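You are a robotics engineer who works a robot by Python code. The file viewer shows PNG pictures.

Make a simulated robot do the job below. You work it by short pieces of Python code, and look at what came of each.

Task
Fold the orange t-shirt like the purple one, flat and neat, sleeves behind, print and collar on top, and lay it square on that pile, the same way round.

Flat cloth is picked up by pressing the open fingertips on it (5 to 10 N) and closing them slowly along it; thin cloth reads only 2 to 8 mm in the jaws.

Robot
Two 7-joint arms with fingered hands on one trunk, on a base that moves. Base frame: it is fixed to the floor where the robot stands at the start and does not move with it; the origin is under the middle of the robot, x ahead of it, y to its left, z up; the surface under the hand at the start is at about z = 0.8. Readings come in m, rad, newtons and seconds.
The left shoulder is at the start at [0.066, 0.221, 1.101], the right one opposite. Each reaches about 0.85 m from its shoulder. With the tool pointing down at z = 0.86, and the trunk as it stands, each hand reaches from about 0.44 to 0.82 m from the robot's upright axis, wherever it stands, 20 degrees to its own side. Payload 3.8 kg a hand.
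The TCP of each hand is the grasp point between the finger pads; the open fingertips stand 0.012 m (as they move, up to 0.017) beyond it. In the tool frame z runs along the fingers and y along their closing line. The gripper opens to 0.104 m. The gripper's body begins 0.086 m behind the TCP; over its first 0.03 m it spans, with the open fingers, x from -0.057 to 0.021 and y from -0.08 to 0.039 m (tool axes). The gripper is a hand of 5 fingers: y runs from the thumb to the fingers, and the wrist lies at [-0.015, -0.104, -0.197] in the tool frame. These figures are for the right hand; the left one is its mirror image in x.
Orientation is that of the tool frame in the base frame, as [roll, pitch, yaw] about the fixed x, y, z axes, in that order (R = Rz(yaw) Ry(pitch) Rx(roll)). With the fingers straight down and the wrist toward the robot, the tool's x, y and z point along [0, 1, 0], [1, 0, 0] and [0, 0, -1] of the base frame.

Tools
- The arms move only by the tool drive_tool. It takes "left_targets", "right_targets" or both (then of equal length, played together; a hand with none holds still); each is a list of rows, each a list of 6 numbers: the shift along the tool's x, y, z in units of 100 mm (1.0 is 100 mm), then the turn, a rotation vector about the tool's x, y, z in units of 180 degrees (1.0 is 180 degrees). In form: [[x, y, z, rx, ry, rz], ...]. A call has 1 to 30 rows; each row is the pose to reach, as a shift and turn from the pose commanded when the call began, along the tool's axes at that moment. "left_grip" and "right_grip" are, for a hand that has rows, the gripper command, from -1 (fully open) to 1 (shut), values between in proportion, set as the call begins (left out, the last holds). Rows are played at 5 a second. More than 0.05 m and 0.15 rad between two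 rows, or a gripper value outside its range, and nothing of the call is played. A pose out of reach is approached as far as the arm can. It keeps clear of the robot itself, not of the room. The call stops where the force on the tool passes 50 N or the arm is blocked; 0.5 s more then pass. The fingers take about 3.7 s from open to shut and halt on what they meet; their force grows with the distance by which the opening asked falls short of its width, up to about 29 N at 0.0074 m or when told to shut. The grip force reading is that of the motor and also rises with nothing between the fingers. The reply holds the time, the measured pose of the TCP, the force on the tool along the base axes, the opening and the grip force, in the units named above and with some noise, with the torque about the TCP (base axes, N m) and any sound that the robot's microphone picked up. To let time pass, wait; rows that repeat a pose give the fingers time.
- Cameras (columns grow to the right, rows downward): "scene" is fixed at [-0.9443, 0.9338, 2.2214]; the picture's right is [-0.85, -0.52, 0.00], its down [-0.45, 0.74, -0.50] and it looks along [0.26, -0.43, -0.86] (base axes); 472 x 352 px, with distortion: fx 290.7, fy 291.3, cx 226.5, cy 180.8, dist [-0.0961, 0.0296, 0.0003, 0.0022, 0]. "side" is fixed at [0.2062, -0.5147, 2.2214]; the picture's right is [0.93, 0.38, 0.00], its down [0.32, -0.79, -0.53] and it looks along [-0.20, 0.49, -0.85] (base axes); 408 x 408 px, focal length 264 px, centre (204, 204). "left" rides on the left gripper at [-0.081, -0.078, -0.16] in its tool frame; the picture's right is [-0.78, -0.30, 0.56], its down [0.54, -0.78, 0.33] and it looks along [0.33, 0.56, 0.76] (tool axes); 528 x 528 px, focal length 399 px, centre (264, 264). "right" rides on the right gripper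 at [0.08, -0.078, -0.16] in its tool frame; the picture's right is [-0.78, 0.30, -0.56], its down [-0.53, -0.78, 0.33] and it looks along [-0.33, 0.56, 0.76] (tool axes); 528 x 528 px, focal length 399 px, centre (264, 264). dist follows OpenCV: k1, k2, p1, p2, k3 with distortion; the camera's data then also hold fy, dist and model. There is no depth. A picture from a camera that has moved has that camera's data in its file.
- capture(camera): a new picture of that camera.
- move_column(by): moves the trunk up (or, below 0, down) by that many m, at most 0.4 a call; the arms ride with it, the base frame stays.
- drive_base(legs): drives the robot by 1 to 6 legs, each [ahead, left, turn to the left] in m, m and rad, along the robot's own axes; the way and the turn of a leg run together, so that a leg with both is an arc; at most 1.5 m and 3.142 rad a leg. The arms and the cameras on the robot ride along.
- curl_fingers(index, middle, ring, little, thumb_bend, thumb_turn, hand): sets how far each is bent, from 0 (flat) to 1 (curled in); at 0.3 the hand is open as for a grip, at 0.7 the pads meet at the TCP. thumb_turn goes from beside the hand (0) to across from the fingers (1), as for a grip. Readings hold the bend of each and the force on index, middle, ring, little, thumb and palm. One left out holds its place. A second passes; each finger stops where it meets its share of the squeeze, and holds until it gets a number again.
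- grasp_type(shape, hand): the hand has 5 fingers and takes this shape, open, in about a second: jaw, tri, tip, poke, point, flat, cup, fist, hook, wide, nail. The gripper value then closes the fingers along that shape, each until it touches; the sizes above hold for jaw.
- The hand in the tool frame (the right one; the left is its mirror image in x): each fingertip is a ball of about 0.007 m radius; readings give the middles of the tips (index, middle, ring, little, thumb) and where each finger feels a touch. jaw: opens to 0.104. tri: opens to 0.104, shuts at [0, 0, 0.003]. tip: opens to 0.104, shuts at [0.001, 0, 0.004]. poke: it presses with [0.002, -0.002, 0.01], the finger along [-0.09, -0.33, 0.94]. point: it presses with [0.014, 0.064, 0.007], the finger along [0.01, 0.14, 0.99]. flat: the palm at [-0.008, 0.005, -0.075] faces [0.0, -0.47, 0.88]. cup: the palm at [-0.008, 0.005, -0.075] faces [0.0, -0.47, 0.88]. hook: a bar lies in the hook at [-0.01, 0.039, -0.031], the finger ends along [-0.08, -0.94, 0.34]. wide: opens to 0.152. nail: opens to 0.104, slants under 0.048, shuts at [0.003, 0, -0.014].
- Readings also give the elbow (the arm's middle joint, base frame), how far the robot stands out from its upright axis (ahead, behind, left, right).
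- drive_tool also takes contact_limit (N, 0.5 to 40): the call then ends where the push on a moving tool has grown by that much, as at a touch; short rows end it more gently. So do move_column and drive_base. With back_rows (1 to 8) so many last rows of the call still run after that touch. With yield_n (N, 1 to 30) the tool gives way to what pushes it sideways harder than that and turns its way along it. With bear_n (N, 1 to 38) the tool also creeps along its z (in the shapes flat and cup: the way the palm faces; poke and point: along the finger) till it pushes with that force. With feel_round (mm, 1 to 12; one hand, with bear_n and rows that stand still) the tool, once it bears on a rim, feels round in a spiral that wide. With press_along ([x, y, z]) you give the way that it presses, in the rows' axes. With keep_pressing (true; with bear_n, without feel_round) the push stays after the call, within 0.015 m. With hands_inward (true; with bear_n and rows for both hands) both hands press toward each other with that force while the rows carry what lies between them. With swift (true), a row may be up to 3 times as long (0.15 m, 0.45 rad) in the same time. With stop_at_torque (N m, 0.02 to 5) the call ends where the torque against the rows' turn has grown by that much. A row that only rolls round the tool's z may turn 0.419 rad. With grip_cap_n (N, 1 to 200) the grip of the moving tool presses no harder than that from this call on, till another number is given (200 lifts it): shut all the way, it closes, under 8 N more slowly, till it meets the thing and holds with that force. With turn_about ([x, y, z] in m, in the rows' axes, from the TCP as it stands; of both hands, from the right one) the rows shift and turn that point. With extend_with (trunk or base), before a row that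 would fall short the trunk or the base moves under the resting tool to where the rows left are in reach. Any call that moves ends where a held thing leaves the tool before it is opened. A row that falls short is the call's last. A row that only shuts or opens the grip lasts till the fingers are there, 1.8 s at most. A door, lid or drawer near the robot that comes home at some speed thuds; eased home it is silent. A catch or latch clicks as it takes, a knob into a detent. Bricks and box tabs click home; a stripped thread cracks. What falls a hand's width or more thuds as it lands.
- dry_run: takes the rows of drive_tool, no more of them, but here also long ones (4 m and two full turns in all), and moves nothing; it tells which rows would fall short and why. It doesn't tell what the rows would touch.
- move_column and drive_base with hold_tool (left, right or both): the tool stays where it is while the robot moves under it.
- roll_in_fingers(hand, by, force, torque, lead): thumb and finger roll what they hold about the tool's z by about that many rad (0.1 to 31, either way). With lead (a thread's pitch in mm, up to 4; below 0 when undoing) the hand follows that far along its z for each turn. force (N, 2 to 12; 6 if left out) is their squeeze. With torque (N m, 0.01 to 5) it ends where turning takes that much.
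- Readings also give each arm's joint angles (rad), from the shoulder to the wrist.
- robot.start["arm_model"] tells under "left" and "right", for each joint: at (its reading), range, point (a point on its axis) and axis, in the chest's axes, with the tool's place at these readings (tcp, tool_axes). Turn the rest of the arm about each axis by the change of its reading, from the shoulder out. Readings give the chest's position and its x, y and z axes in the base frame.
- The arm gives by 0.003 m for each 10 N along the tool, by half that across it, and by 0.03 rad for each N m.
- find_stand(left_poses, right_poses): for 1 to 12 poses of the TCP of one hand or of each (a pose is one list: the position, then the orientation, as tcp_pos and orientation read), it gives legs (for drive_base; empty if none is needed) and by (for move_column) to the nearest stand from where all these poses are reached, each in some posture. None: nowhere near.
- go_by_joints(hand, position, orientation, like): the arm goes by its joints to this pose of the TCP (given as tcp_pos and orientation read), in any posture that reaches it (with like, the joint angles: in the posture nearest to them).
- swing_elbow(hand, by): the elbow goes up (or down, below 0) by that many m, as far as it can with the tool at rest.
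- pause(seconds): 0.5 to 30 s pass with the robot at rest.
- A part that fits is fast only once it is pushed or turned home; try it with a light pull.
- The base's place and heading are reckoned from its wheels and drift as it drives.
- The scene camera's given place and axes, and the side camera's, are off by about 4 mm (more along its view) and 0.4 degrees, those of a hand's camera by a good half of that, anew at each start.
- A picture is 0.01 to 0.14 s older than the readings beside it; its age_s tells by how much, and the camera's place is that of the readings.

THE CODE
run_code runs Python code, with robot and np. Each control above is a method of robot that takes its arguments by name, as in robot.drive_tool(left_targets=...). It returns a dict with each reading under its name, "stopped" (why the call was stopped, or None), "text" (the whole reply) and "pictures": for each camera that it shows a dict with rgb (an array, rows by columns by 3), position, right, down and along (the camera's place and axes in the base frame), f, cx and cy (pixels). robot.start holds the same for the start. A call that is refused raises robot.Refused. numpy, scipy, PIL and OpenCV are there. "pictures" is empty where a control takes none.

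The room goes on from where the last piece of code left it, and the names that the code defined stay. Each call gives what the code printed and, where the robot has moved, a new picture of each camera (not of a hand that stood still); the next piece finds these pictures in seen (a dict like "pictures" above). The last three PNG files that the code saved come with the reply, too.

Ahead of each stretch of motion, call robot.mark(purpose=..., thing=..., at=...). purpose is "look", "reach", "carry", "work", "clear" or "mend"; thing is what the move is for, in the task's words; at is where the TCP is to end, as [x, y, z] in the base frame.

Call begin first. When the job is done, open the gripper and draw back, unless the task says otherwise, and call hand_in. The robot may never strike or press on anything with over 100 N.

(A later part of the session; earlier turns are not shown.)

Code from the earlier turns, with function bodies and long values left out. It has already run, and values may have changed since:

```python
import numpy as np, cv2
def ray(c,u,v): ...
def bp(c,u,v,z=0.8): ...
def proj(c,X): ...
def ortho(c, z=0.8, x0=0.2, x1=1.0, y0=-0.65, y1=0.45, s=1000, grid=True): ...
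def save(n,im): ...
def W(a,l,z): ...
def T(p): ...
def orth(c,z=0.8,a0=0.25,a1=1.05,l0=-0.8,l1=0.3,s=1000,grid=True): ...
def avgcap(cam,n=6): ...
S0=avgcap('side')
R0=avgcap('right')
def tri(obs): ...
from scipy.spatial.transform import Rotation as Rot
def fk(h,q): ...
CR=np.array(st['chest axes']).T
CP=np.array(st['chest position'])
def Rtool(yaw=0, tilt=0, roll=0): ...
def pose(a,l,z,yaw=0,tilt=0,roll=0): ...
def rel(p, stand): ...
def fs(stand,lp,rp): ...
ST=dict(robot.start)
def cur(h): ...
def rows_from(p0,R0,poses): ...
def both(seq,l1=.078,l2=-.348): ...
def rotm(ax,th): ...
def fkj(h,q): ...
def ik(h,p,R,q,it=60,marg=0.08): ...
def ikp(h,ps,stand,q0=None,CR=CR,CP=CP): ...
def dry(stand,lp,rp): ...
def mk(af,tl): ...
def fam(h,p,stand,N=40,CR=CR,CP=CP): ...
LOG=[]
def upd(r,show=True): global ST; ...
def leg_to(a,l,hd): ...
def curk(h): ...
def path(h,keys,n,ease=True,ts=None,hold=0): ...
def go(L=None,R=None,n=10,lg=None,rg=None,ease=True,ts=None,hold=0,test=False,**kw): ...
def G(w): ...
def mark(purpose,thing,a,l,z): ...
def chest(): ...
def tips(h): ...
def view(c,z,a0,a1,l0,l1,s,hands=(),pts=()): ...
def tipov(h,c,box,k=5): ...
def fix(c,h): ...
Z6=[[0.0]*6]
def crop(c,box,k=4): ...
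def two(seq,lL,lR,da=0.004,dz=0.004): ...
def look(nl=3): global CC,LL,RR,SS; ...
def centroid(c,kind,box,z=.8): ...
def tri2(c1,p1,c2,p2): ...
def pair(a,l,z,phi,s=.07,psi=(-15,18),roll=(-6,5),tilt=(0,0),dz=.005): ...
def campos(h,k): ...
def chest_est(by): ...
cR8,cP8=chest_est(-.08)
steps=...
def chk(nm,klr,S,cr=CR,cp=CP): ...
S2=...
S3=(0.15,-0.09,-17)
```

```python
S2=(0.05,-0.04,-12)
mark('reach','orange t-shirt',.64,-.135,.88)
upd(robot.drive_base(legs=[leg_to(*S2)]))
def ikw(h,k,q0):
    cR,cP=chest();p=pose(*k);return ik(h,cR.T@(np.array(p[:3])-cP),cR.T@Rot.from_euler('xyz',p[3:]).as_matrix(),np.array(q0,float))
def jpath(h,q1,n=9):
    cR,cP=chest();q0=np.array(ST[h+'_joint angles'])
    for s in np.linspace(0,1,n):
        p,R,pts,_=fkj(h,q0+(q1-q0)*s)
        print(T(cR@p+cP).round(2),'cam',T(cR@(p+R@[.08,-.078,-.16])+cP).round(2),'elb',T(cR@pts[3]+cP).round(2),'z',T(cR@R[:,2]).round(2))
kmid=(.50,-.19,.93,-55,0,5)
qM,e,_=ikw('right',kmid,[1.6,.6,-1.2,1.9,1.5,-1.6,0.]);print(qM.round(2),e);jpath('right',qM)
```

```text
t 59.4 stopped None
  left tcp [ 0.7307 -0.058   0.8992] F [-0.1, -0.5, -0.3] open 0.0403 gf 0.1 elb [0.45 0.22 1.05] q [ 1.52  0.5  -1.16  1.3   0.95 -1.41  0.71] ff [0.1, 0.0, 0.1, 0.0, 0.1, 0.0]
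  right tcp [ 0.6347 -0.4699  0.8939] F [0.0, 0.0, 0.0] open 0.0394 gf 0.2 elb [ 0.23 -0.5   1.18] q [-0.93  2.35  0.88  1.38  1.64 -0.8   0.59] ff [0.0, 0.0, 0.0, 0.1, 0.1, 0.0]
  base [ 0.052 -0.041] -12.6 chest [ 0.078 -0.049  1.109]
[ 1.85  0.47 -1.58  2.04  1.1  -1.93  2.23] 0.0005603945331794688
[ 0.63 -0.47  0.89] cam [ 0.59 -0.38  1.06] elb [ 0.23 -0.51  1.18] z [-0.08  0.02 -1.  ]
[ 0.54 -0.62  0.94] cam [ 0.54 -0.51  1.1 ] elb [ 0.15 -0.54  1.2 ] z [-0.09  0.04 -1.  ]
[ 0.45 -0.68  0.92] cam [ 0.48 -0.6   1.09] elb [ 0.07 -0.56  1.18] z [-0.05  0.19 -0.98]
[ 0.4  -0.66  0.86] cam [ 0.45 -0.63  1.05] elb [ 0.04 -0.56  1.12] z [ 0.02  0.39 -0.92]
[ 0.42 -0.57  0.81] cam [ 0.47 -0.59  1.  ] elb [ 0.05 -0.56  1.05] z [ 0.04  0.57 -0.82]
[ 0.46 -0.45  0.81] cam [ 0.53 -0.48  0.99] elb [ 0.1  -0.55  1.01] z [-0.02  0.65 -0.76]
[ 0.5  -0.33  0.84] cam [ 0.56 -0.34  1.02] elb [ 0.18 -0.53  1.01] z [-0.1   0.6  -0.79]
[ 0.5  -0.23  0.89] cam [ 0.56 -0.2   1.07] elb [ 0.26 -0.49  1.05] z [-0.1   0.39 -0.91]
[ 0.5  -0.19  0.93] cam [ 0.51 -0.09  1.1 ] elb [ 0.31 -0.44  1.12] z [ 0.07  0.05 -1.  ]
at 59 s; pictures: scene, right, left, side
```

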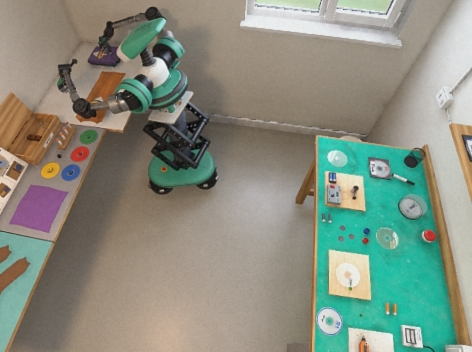

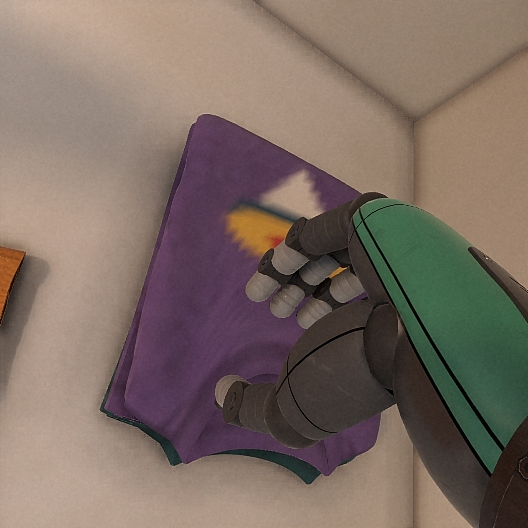

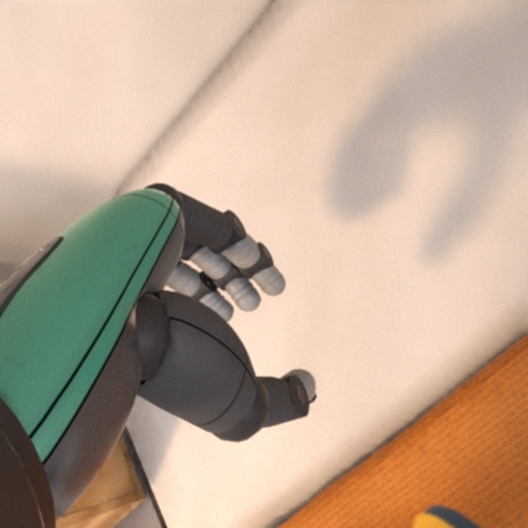

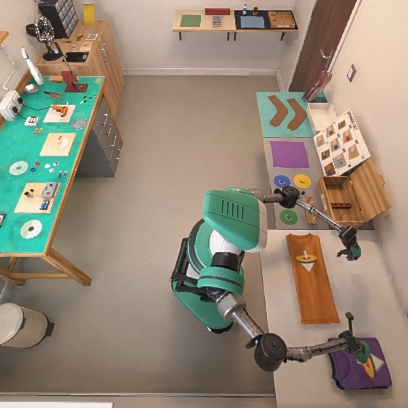

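```python
RP=fix(avgcap('right',4),'right');R0f=fix(R0,'right')
for nm,obs in {'cone tip':[(RP,305,169),(R0f,312,142)],'cone tip S':[(RP,305,169),(S0,383.6,361.6)],'teal tip1':[(RP,172,466),(R0f,180+416/4-.4,80+795/4-.4)],'teal tip2':[(RP,309,485),(R0f,180+642/4-.4,80+846/4-.4)],'teal corner':[(RP,100,410),(R0f,180+283/4-.4,80+708/4-.4)],'wall corner':[(RP,414,121),(R0f,362,106)]}.items():
    X,e=tri(obs);print(nm,T(X).round(4),e)
print('wall',[T(bp(RP,u,v,.795)).round(3) for u,v in((414,121),(413,520))])
save('a.png',view(RP,.83,.53,.9,-.72,-.36,2400))
def follow(h,keys,n=12,q=None):
    q=np.array(ST[h+'_joint angles']) if q is None else q;cR,cP=chest()
    for p in path(h,keys,n): q,e,pts=ik(h,cR.T@(np.array(p[:3])-cP),cR.T@Rot.from_euler('xyz',p[3:]).as_matrix(),q)
    return q,e
cR,cP=chest();res=[]
for a in(.40,.44,.48):
 for l in(-.42,-.36,-.30):
  for yw in(-12,-35):
    q0,e=follow('right',[(a,l,.96,yw,0,0)])
    if e>2e-3: continue
    for kt in [(.50,-.19,.93,-55,0,5),(.48,-.27,.94,-35,0,3)]:
        q1,e,_=ikw('right',kt,[1.4,.8,-1.2,2.0,1.2,-1.6,1.5])
        if e>2e-3: continue
        Pp=np.array([T(cR@fkj('right',q0+(q1-q0)*s)[0]+cP) for s in np.linspace(0,1,11)])
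        res.append((np.linalg.norm(np.diff(Pp,axis=0),axis=1).sum().round(2),a,l,yw,kt[1],Pp.min(0).round(2).tolist(),q0.round(1).tolist(),q1.round(1).tolist()))
for r in sorted(res)[:10]: print(r)
```

```text
cone tip [ 0.8135 -0.5276  0.8214] [array([-0.5, -4.4]), array([0.6, 2.3])]
cone tip S [ 0.8187 -0.532   0.8159] [array([ 0.2, -4. ]), array([-0.7,  0.4])]
teal tip1 [ 0.5692 -0.4753  0.8058] [array([-3.2, -3.1]), array([1.6, 1. ])]
teal tip2 [ 0.5689 -0.5752  0.8119] [array([-2.9, -1.5]), array([1.5, 0.3])]
teal corner [ 0.5927 -0.4268  0.7966] [array([-3. , -3.9]), array([1.5, 1.5])]
wall corner [ 1.1773 -0.8399  0.6819] [array([ 1.7, -1.8]), array([-0.9,  1.3])]
wall [array([ 0.997, -0.699,  0.795]), array([ 0.551, -0.707,  0.795])]
(np.float64(0.19), 0.4, -0.42, -12, -0.27, [0.4, -0.42, 0.93], [-0.4, 1.4, 0.8, 2.4, 1.2, -1.3, 0.8], [1.6, 0.9, -1.3, 2.3, 0.9, -1.8, 1.6])
(np.float64(0.23), 0.44, -0.42, -12, -0.27, [0.43, -0.45, 0.91], [-0.4, 1.6, 0.8, 2.3, 1.3, -1.2, 0.8], [1.6, 0.9, -1.3, 2.3, 0.9, -1.8, 1.6])
(np.float64(0.26), 0.44, -0.36, -12, -0.27, [0.42, -0.43, 0.92], [-0.4, 1.8, 0.8, 2.4, 1.3, -1.2, 1.1], [1.6, 0.9, -1.3, 2.3, 0.9, -1.8, 1.6])
(np.float64(0.29), 0.44, -0.42, -35, -0.27, [0.41, -0.47, 0.91], [-0.4, 1.8, 0.7, 2.3, 1.2, -1.4, 1.4], [1.6, 0.9, -1.3, 2.3, 0.9, -1.8, 1.6])
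(np.float64(0.31), 0.4, -0.42, -12, -0.19, [0.4, -0.42, 0.92], [-0.4, 1.4, 0.8, 2.4, 1.2, -1.3, 0.8], [1.8, 0.5, -1.6, 2.0, 1.1, -1.9, 2.2])
(np.float64(0.31), 0.48, -0.42, -12, -0.27, [0.44, -0.48, 0.91], [-0.5, 1.8, 0.8, 2.2, 1.3, -1.1, 0.9], [1.6, 0.9, -1.3, 2.3, 0.9, -1.8, 1.6])
(np.float64(0.34), 0.44, -0.42, -12, -0.19, [0.43, -0.44, 0.9], [-0.4, 1.6, 0.8, 2.3, 1.3, -1.2, 0.8], [1.8, 0.5, -1.6, 2.0, 1.1, -1.9, 2.2])
(np.float64(0.35), 0.44, -0.36, -35, -0.27, [0.41, -0.47, 0.92], [-0.4, 2.0, 0.8, 2.4, 1.3, -1.3, 1.6], [1.6, 0.9, -1.3, 2.3, 0.9, -1.8, 1.6])
(np.float64(0.35), 0.44, -0.3, -12, -0.27, [0.42, -0.44, 0.92], [-0.4, 2.1, 0.8, 2.4, 1.3, -1.2, 1.4], [1.6, 0.9, -1.3, 2.3, 0.9, -1.8, 1.6])
(np.float64(0.35), 0.48, -0.36, -12, -0.27, [0.43, -0.47, 0.91], [-0.5, 2.0, 0.8, 2.3, 1.3, -1.1, 1.1], [1.6, 0.9, -1.3, 2.3, 0.9, -1.8, 1.6])
at 59 s; pictures: a.png
```

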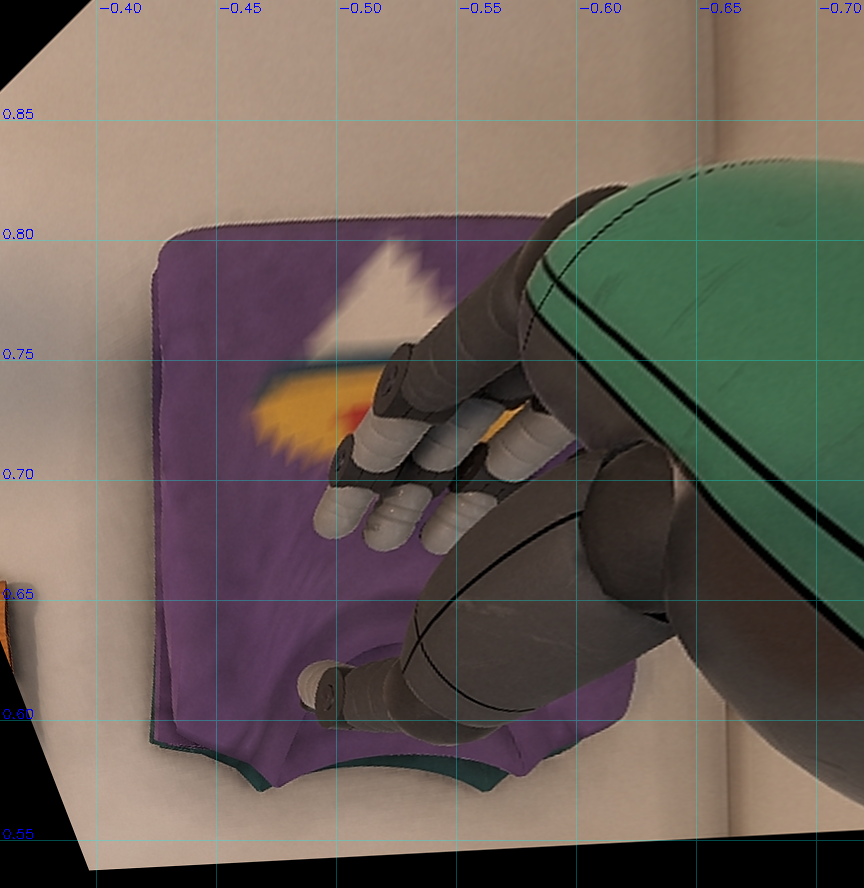

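```python
mark('reach','orange t-shirt',.50,-.135,.88)
go(L=[(.70,-.09,.91,-60,0,-3),(.655,-.135,.90,-105,0,-6)],R=[(.54,-.44,.94,-12,0,0),(.44,-.41,.96,-12,0,0)],n=19)
kt=(.48,-.27,.94,-35,0,3)
q1,e,_=ikw('right',kt,[1.4,.8,-1.2,2.0,1.2,-1.6,1.5]);print(q1.round(2),e);jpath('right',q1)
```

```text
t 63.5 stopped None
  left tcp [ 0.6543 -0.1347  0.9011] F [0.0, -0.2, 0.0] open 0.0403 gf 0.2 elb [0.45 0.15 1.04] q [ 1.51  0.26 -0.99  0.86  1.66 -1.55 -1.04] ff [0.1, 0.1, 0.0, 0.1, 0.1, 0.0]
  right tcp [ 0.439  -0.4098  0.9599] F [0.1, -0.3, -0.1] open 0.0394 gf 0.0 elb [ 0.05 -0.56  1.13] q [-0.36  1.67  0.73  2.33  1.26 -1.2   0.89] ff [0.0, 0.0, 0.1, 0.0, 0.0, 0.1]
  base [ 0.052 -0.041] -12.6 chest [ 0.077 -0.048  1.109]
[ 1.57  0.86 -1.26  2.27  0.91 -1.82  1.65] 0.0006869128262631304
[ 0.44 -0.41  0.96] cam [ 0.38 -0.32  1.12] elb [ 0.05 -0.56  1.13] z [ 0. -0. -1.]
[ 0.43 -0.43  0.95] cam [ 0.39 -0.34  1.12] elb [ 0.03 -0.56  1.11] z [-0.    0.07 -1.  ]
[ 0.42 -0.44  0.94] cam [ 0.4  -0.36  1.11] elb [ 0.03 -0.56  1.08] z [ 0.    0.15 -0.99]
[ 0.43 -0.42  0.92] cam [ 0.41 -0.35  1.11] elb [ 0.04 -0.56  1.05] z [ 0.01  0.23 -0.97]
[ 0.44 -0.4   0.92] cam [ 0.42 -0.34  1.1 ] elb [ 0.07 -0.56  1.03] z [ 0.    0.29 -0.96]
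[ 0.45 -0.36  0.92] cam [ 0.44 -0.3   1.1 ] elb [ 0.11 -0.55  1.01] z [-0.01  0.31 -0.95]
[ 0.46 -0.32  0.92] cam [ 0.45 -0.26  1.11] elb [ 0.15 -0.54  1.02] z [-0.02  0.27 -0.96]
[ 0.47 -0.29  0.93] cam [ 0.46 -0.21  1.11] elb [ 0.19 -0.53  1.04] z [-0.01  0.19 -0.98]
[ 0.48 -0.27  0.94] cam [ 0.46 -0.17  1.1 ] elb [ 0.23 -0.52  1.07] z [ 0.03  0.04 -1.  ]
at 63 s; pictures: scene, right, left, side
```

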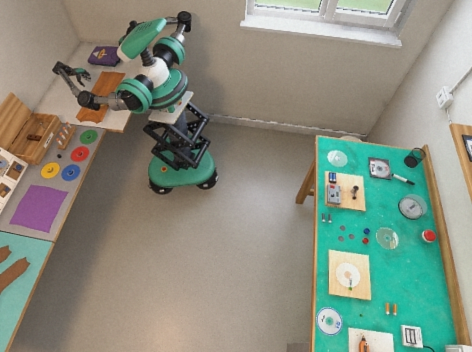

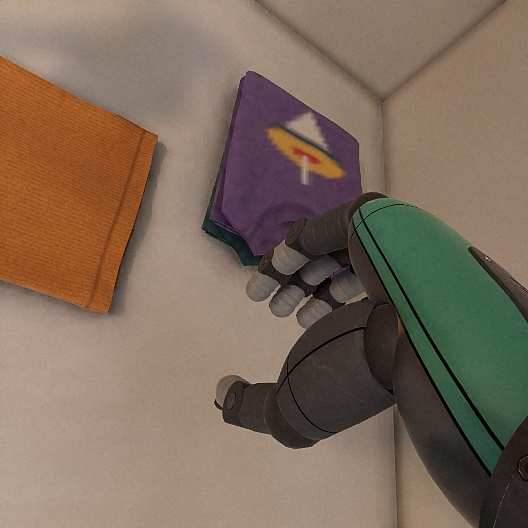

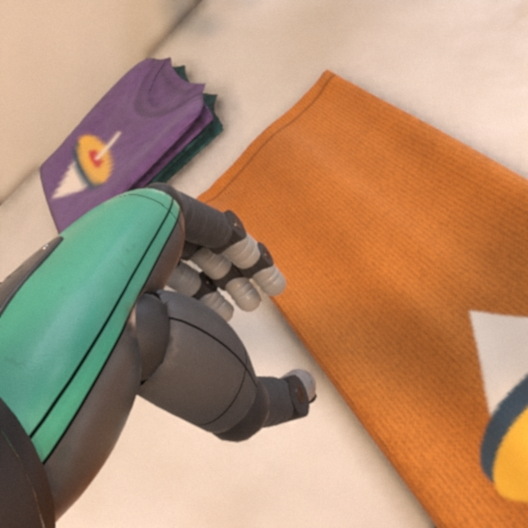

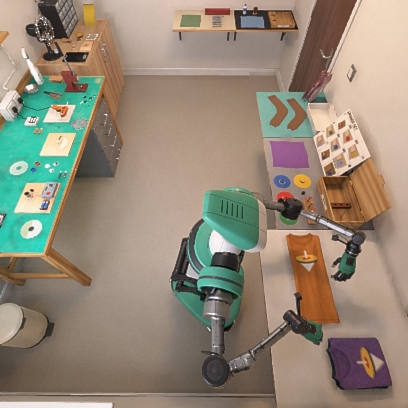

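```python
RQ=fix(avgcap('right',3),'right');LQ=fix(avgcap('left',3),'left');SQ=avgcap('side')
p=pose(*kt)
upd(robot.go_by_joints(hand='right',position=[float(x) for x in p[:3]],orientation=[float(x) for x in p[3:]],like=[float(x) for x in q1]))
for nm,obs in {'cone tip':[(RP,305,169),(RQ,308,112)],'teal corner':[(RP,100,410),(RQ,202,229)]}.items():
    X,e=tri(obs);print(nm,T(X).round(4),e)
save('a.png',view(LQ,.812,.44,.72,-.42,0.0,2200,['left']));save('b.png',view(RQ,.806,.44,.72,-.42,0.0,2200));save('c.png',orth(SQ,z=.81,a0=.42,a1=.72,l0=-.42,l1=.15,s=1800))
kl,kr=pair(.57,-.135,.812,-90)
print(dry(None,[pose(*pair(.57,-.135,z,-90)[0]) for z in(.87,.812,.95,1.09)],[pose(*pair(.57,-.135,z,-90)[1]) for z in(.87,.812,.95,1.09)]))
```

```text
t 68.0 stopped None
  left tcp [ 0.6542 -0.1343  0.901 ] F [-0.1, -0.4, -0.1] open 0.0403 gf 0.1 elb [0.45 0.15 1.05] q [ 1.52  0.26 -1.02  0.87  1.68 -1.54 -1.03] ff [0.0, 0.0, 0.0, 0.0, 0.0, 0.0]
  right tcp [ 0.4799 -0.2704  0.9401] F [0.2, -0.1, 0.1] open 0.0394 gf 0.1 elb [ 0.23 -0.51  1.06] q [ 1.52  0.85 -1.21  2.27  0.89 -1.84  1.63] ff [0.0, 0.0, 0.0, 0.0, 0.0, 0.1]
  base [ 0.052 -0.041] -12.6 chest [ 0.077 -0.048  1.109]
cone tip [ 0.8088 -0.5258  0.8213] [array([-2.9, -0.9]), array([1.9, 0.5])]
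teal corner [ 0.591  -0.4292  0.7936] [array([-0.6, -0.3]), array([0.3, 0.2])]
every row is in reach
at 68 s; pictures: scene, right, side, a.png, b.png, c.png
```

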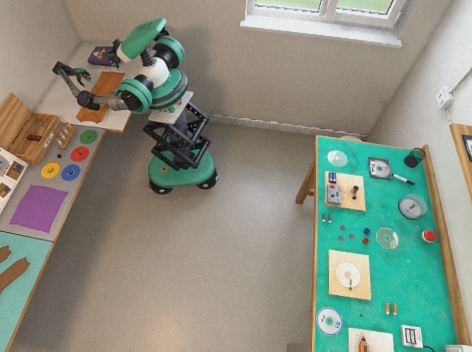

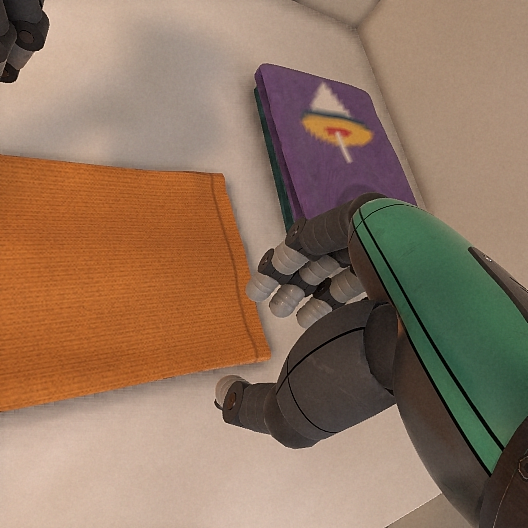

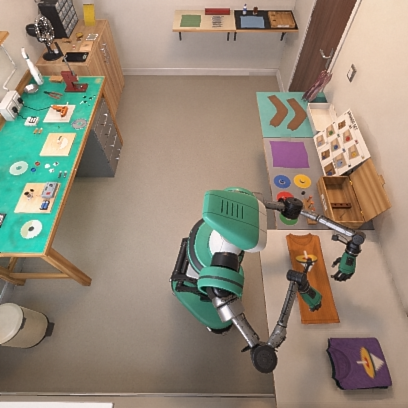

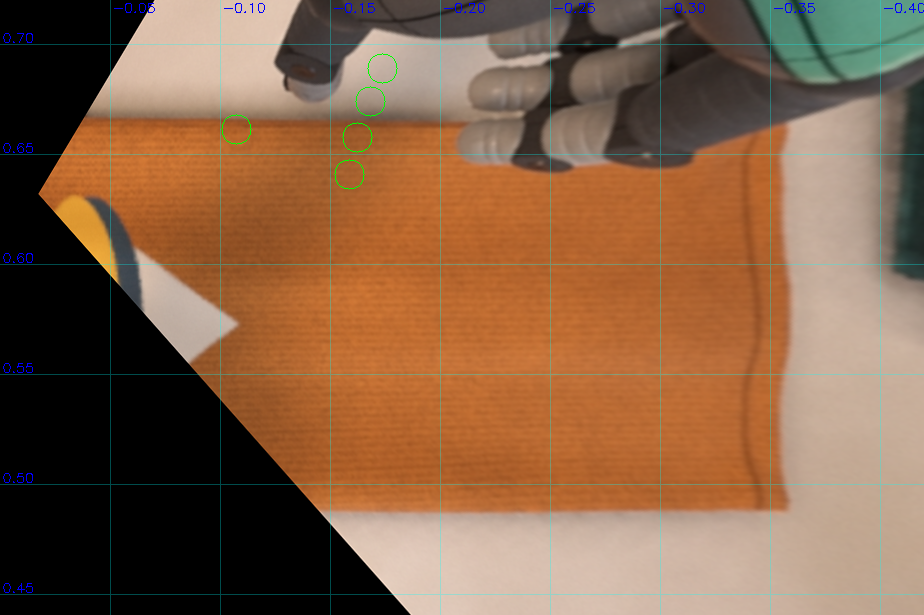

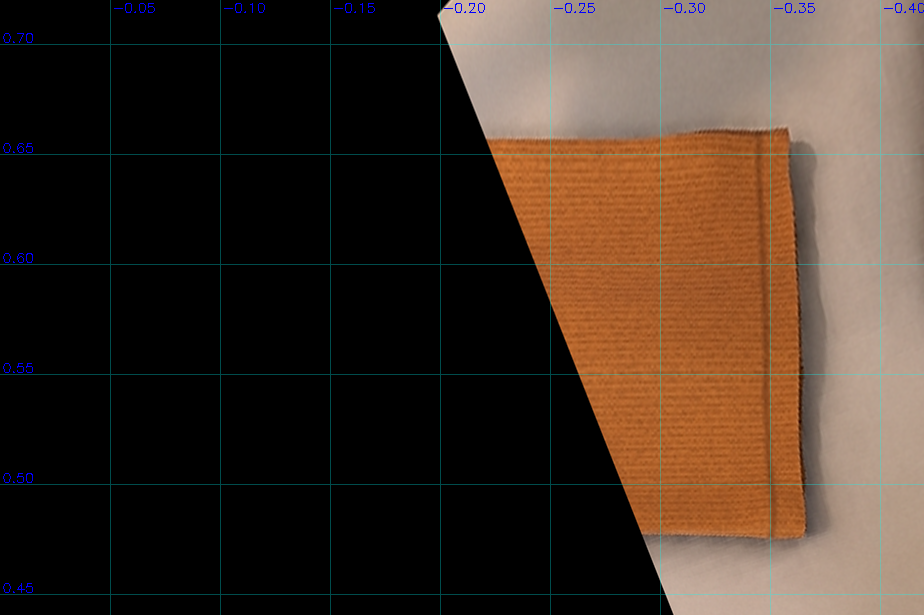

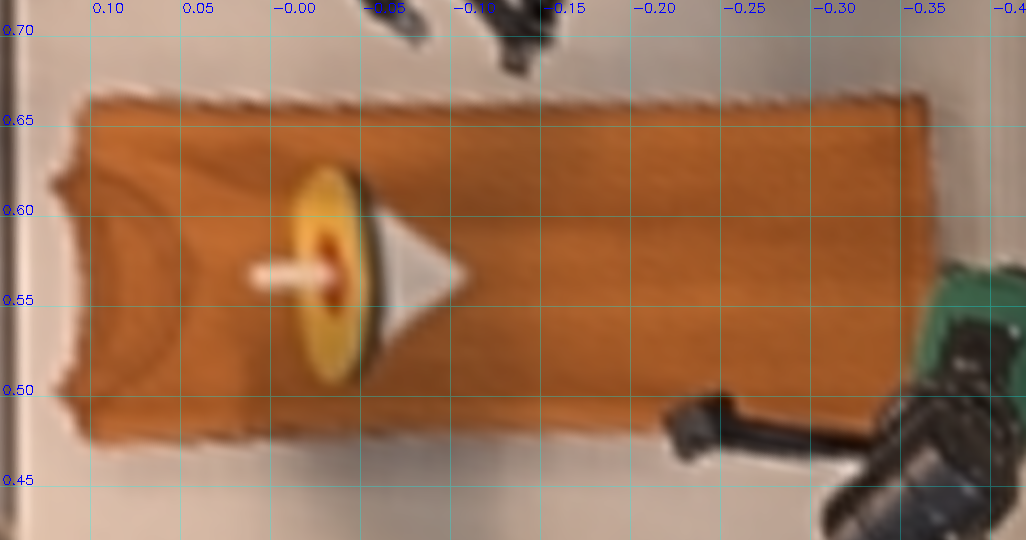

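```python
mark('reach','orange t-shirt',.502,-.134,.85)
go(L=[(.648,-.134,.88,-105,0,-6),(.641,-.134,.852,-105,0,-6)],R=[(.495,-.18,.905,-58,0,4),(.502,-.134,.848,-72,0,5)],n=10,lg=G(.045),rg=G(.045))
look()
save('a.png',view(LL,.812,.44,.72,-.4,-0.02,2400,['left','right']));save('b.png',view(RR,.808,.44,.72,-.4,-0.02,2400,['left','right']))
print(tips('left').round(4),tips('right').round(4))
```

```text
t 71.0 stopped None
  left tcp [ 0.6407 -0.135   0.8518] F [-0.1, -0.3, 0.0] open 0.0459 gf 0.0 elb [0.44 0.16 1.02] q [ 1.42  0.3  -1.03  0.95  1.66 -1.47 -1.05] ff [0.1, 0.0, 0.1, 0.0, 0.0, 0.0]
  right tcp [ 0.5017 -0.1339  0.848 ] F [0.4, -0.1, 0.1] open 0.0446 gf 0.0 elb [ 0.35 -0.35  1.11] q [ 1.8   0.16 -1.76  1.76  1.18 -1.92  2.64] ff [0.0, 0.0, 0.0, 0.1, 0.0, 0.0]
  base [ 0.052 -0.041] -12.6 chest [ 0.077 -0.048  1.109]
[[ 0.6262 -0.1627  0.8486]
 [ 0.6429 -0.1659  0.847 ]
 [ 0.6596 -0.1715  0.8495]
 [ 0.6739 -0.1766  0.8606]
 [ 0.6486 -0.1048  0.8482]] [[ 0.5163 -0.1602  0.8442]
 [ 0.501  -0.1655  0.8429]
 [ 0.485  -0.1702  0.8456]
 [ 0.4701 -0.1772  0.8564]
 [ 0.4922 -0.1046  0.8451]]
at 71 s; pictures: scene, right, left, side, a.png, b.png
```

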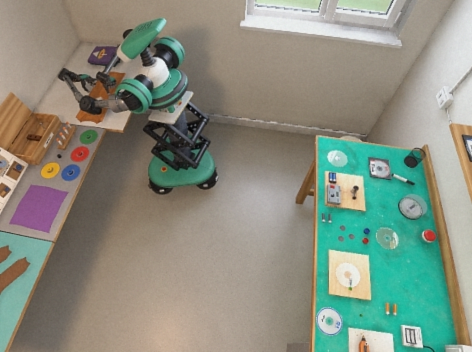

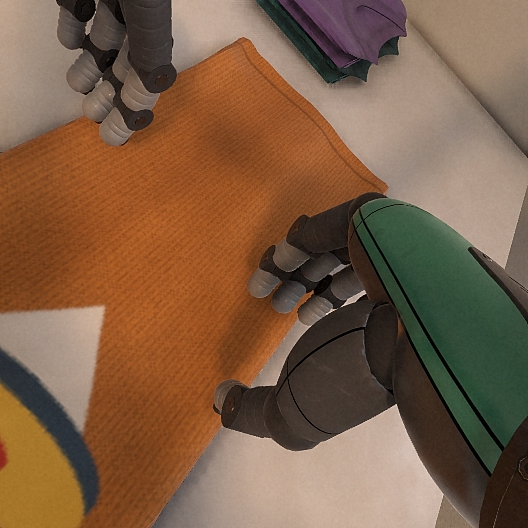

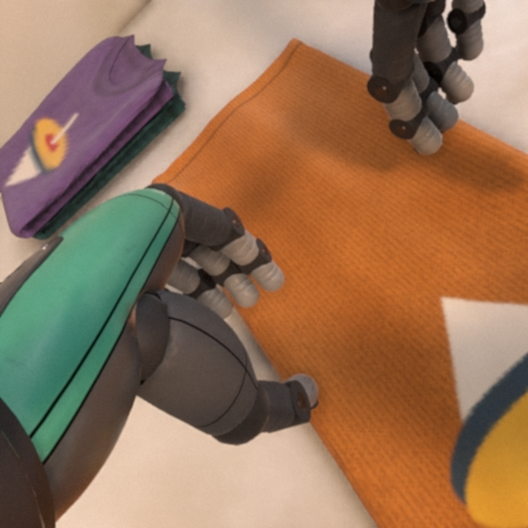

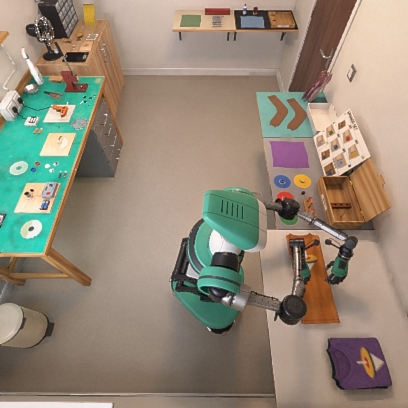

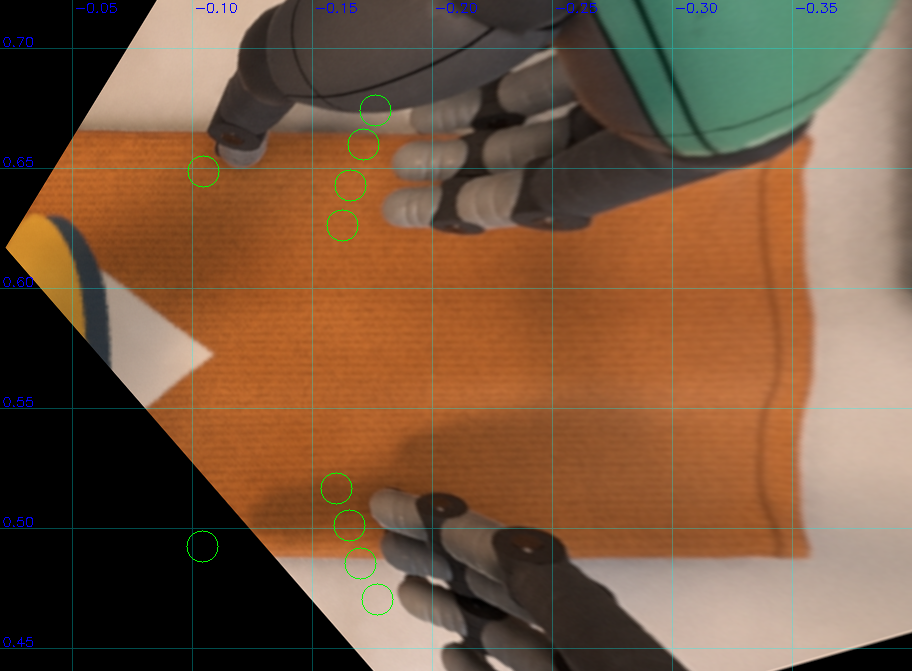

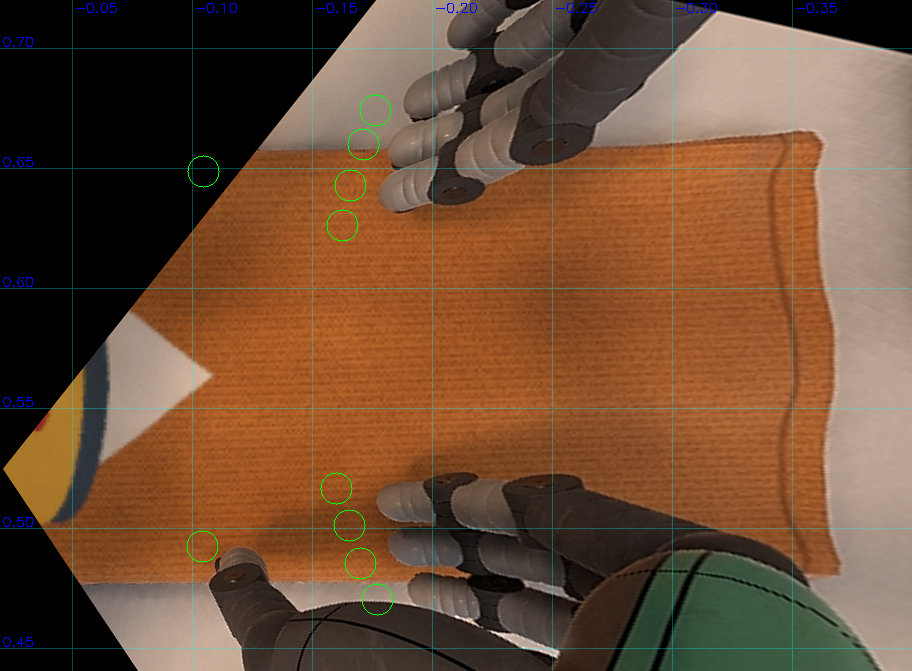

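```python
mark('reach','orange t-shirt',.503,-.134,.812)
go(L=[(.641,-.134,.824,-105,0,-6)],R=[(.503,-.134,.82,-72,0,5)],n=3)
upd(robot.drive_tool(left_targets=Z6*6,right_targets=Z6*6,bear_n=7),False)
print(T(ST['left_tcp_pos']),T(ST['right_tcp_pos']),ST['left_ft_force'],ST['right_ft_force'],T(ST['left_moment']),T(ST['right_moment']))
mark('work','orange t-shirt',.503,-.134,.81)
upd(robot.drive_tool(left_targets=Z6*9,right_targets=Z6*9,left_grip=1,right_grip=1,bear_n=7))
look()
save('a.png',crop(LL,(150,50,528,450),2.5));save('b.png',crop(RR,(0,50,378,450),2.5));save('c.png',orth(SS,z=.81,a0=.42,a1=.72,l0=-.42,l1=.15,s=1800))
```

```text
t 72.1 stopped None
  left tcp [ 0.6414 -0.1338  0.8237] F [0.0, -0.3, 0.3] open 0.0459 gf 0.1 elb [0.44 0.16 1.01] q [ 1.38  0.28 -1.04  0.92  1.64 -1.44 -1.08] ff [0.0, 0.0, 0.1, 0.0, 0.1, 0.0]
  right tcp [ 0.5027 -0.1337  0.82  ] F [0.1, 0.3, 0.1] open 0.0446 gf 0.2 elb [ 0.35 -0.35  1.09] q [ 1.75  0.16 -1.8   1.74  1.14 -1.87  2.64] ff [0.0, 0.1, 0.0, 0.1, 0.0, 0.1]
  base [ 0.052 -0.041] -12.6 chest [ 0.077 -0.048  1.109]
[ 0.63989085 -0.13348064  0.8132    ] [ 0.50347907 -0.13417107  0.8121    ] [0.7, -0.4, 5.5] [0.6, -0.7, 7.3] [-0.04827914 -0.06685151  0.03      ] [-0.10399094  0.06313386  0.01      ]
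t 78.2 stopped None
  left tcp [ 0.6393 -0.1336  0.8138] F [-0.3, -0.6, 7.2] open 0.0 gf 28.7 elb [0.44 0.16 1.  ] q [ 1.36  0.28 -1.04  0.91  1.63 -1.43 -1.09] ff [0.0, 0.0, 0.0, 0.1, 0.0, 0.0]
  right tcp [ 0.5041 -0.133   0.8129] F [0.4, 1.4, 6.2] open 0.0 gf 29.1 elb [ 0.35 -0.35  1.09] q [ 1.74  0.15 -1.81  1.73  1.12 -1.86  2.65] ff [0.0, 0.1, 0.0, 0.0, 0.0, 0.0]
  base [ 0.052 -0.041] -12.6 chest [ 0.075 -0.047  1.109]
at 78 s; pictures: scene, right, left, side, a.png, b.png, c.png
```

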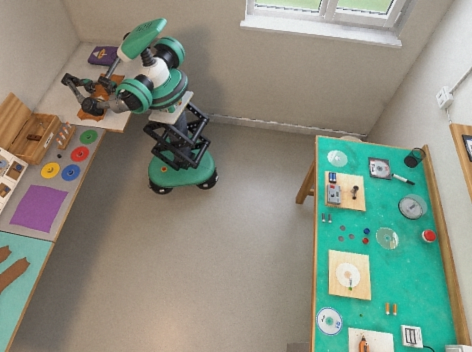

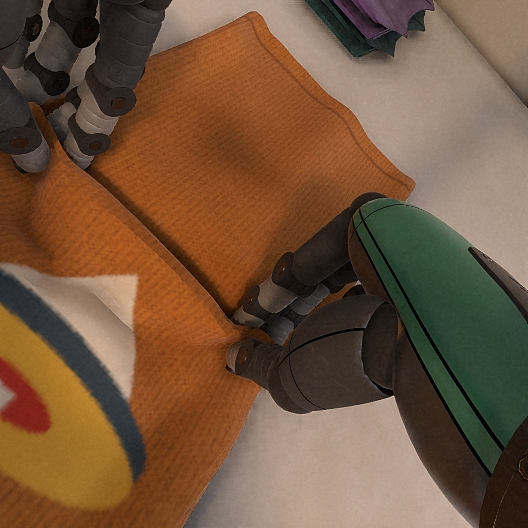

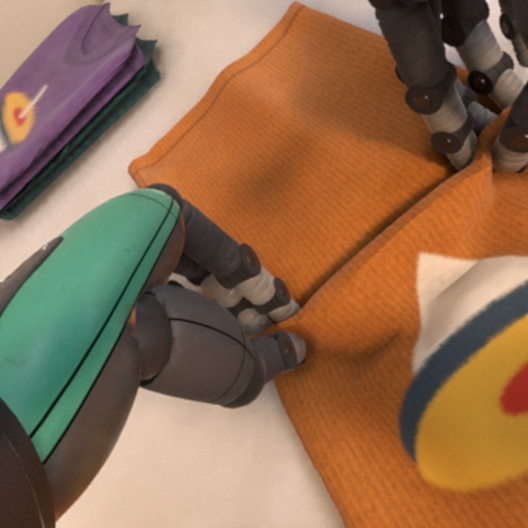

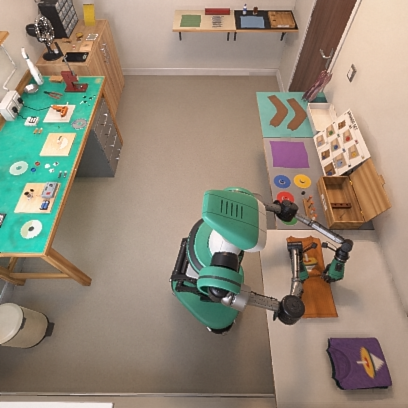

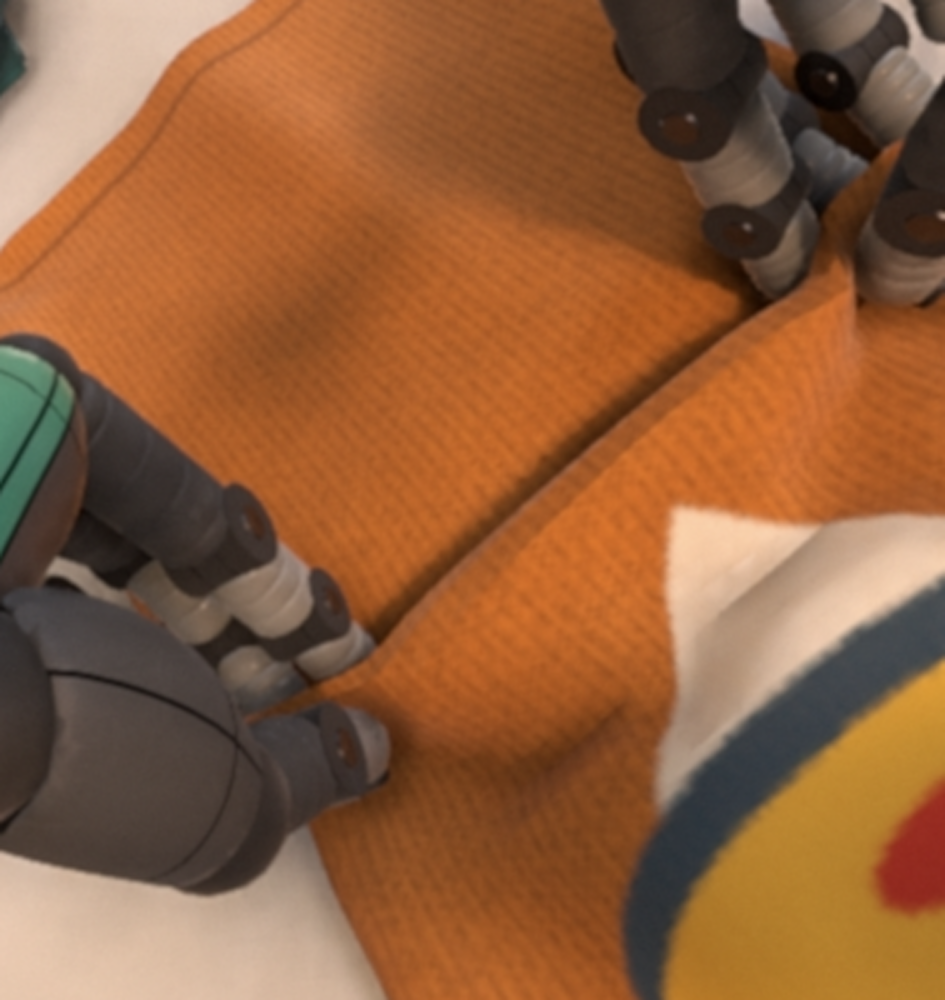

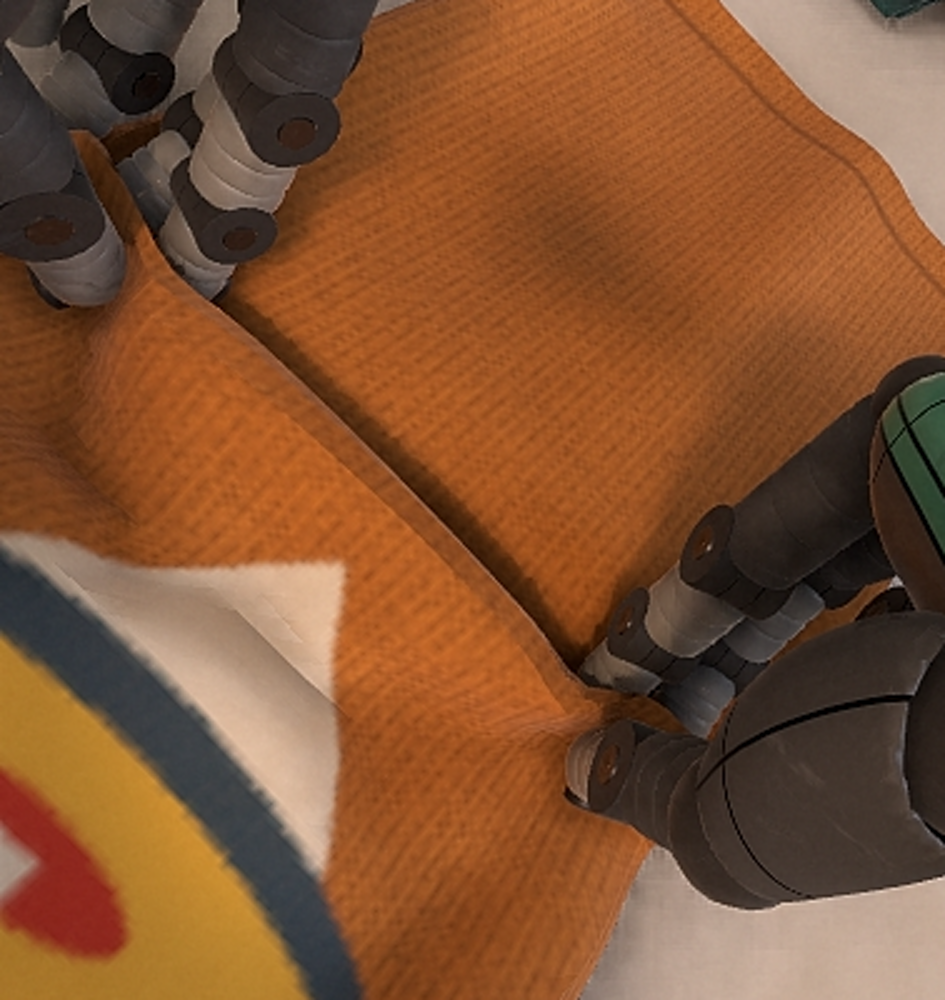

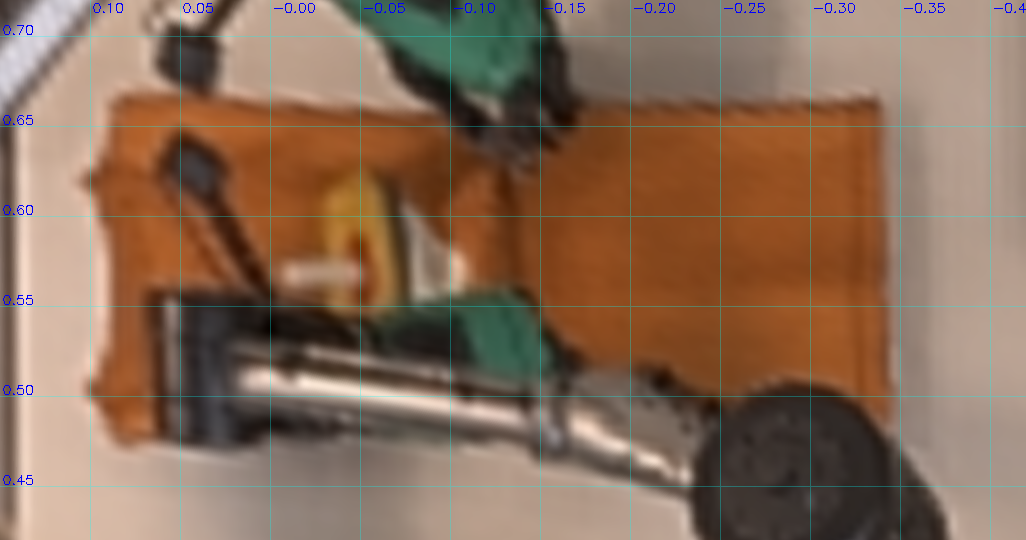

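```python
mark('work','orange t-shirt',.502,-.135,1.075)
go(L=[(.642,-.135,.94,-105,0,-6),(.642,-.136,1.077,-103,0,-7)],R=[(.502,-.134,.938,-72,0,5),(.502,-.135,1.075,-70,0,7)],n=18,hold=2)
look()
save('a.png',crop(SS,(270,210,380,340),8));save('b.png',crop(CC,(45,30,165,160),8))
```

```text
t 82.2 stopped None
  left tcp [ 0.6432 -0.1362  1.0724] F [-2.0, -0.9, -0.3] open 0.0 gf 28.4 elb [0.45 0.12 1.14] q [ 1.83  0.16 -0.93  0.71  1.72 -1.78 -0.88] ff [0.1, 0.0, 0.0, 0.0, 0.0, 0.0]
  right tcp [ 0.5038 -0.1356  1.0711] F [1.7, 0.6, -0.3] open 0.0 gf 28.8 elb [ 0.28 -0.34  1.29] q [ 2.48  0.18 -1.79  1.68  1.74 -1.85  2.39] ff [0.0, 0.0, 0.0, 0.0, 0.0, 0.0]
  base [ 0.052 -0.041] -12.6 chest [ 0.077 -0.048  1.109]
at 83 s; pictures: scene, right, left, side, a.png, b.png
```

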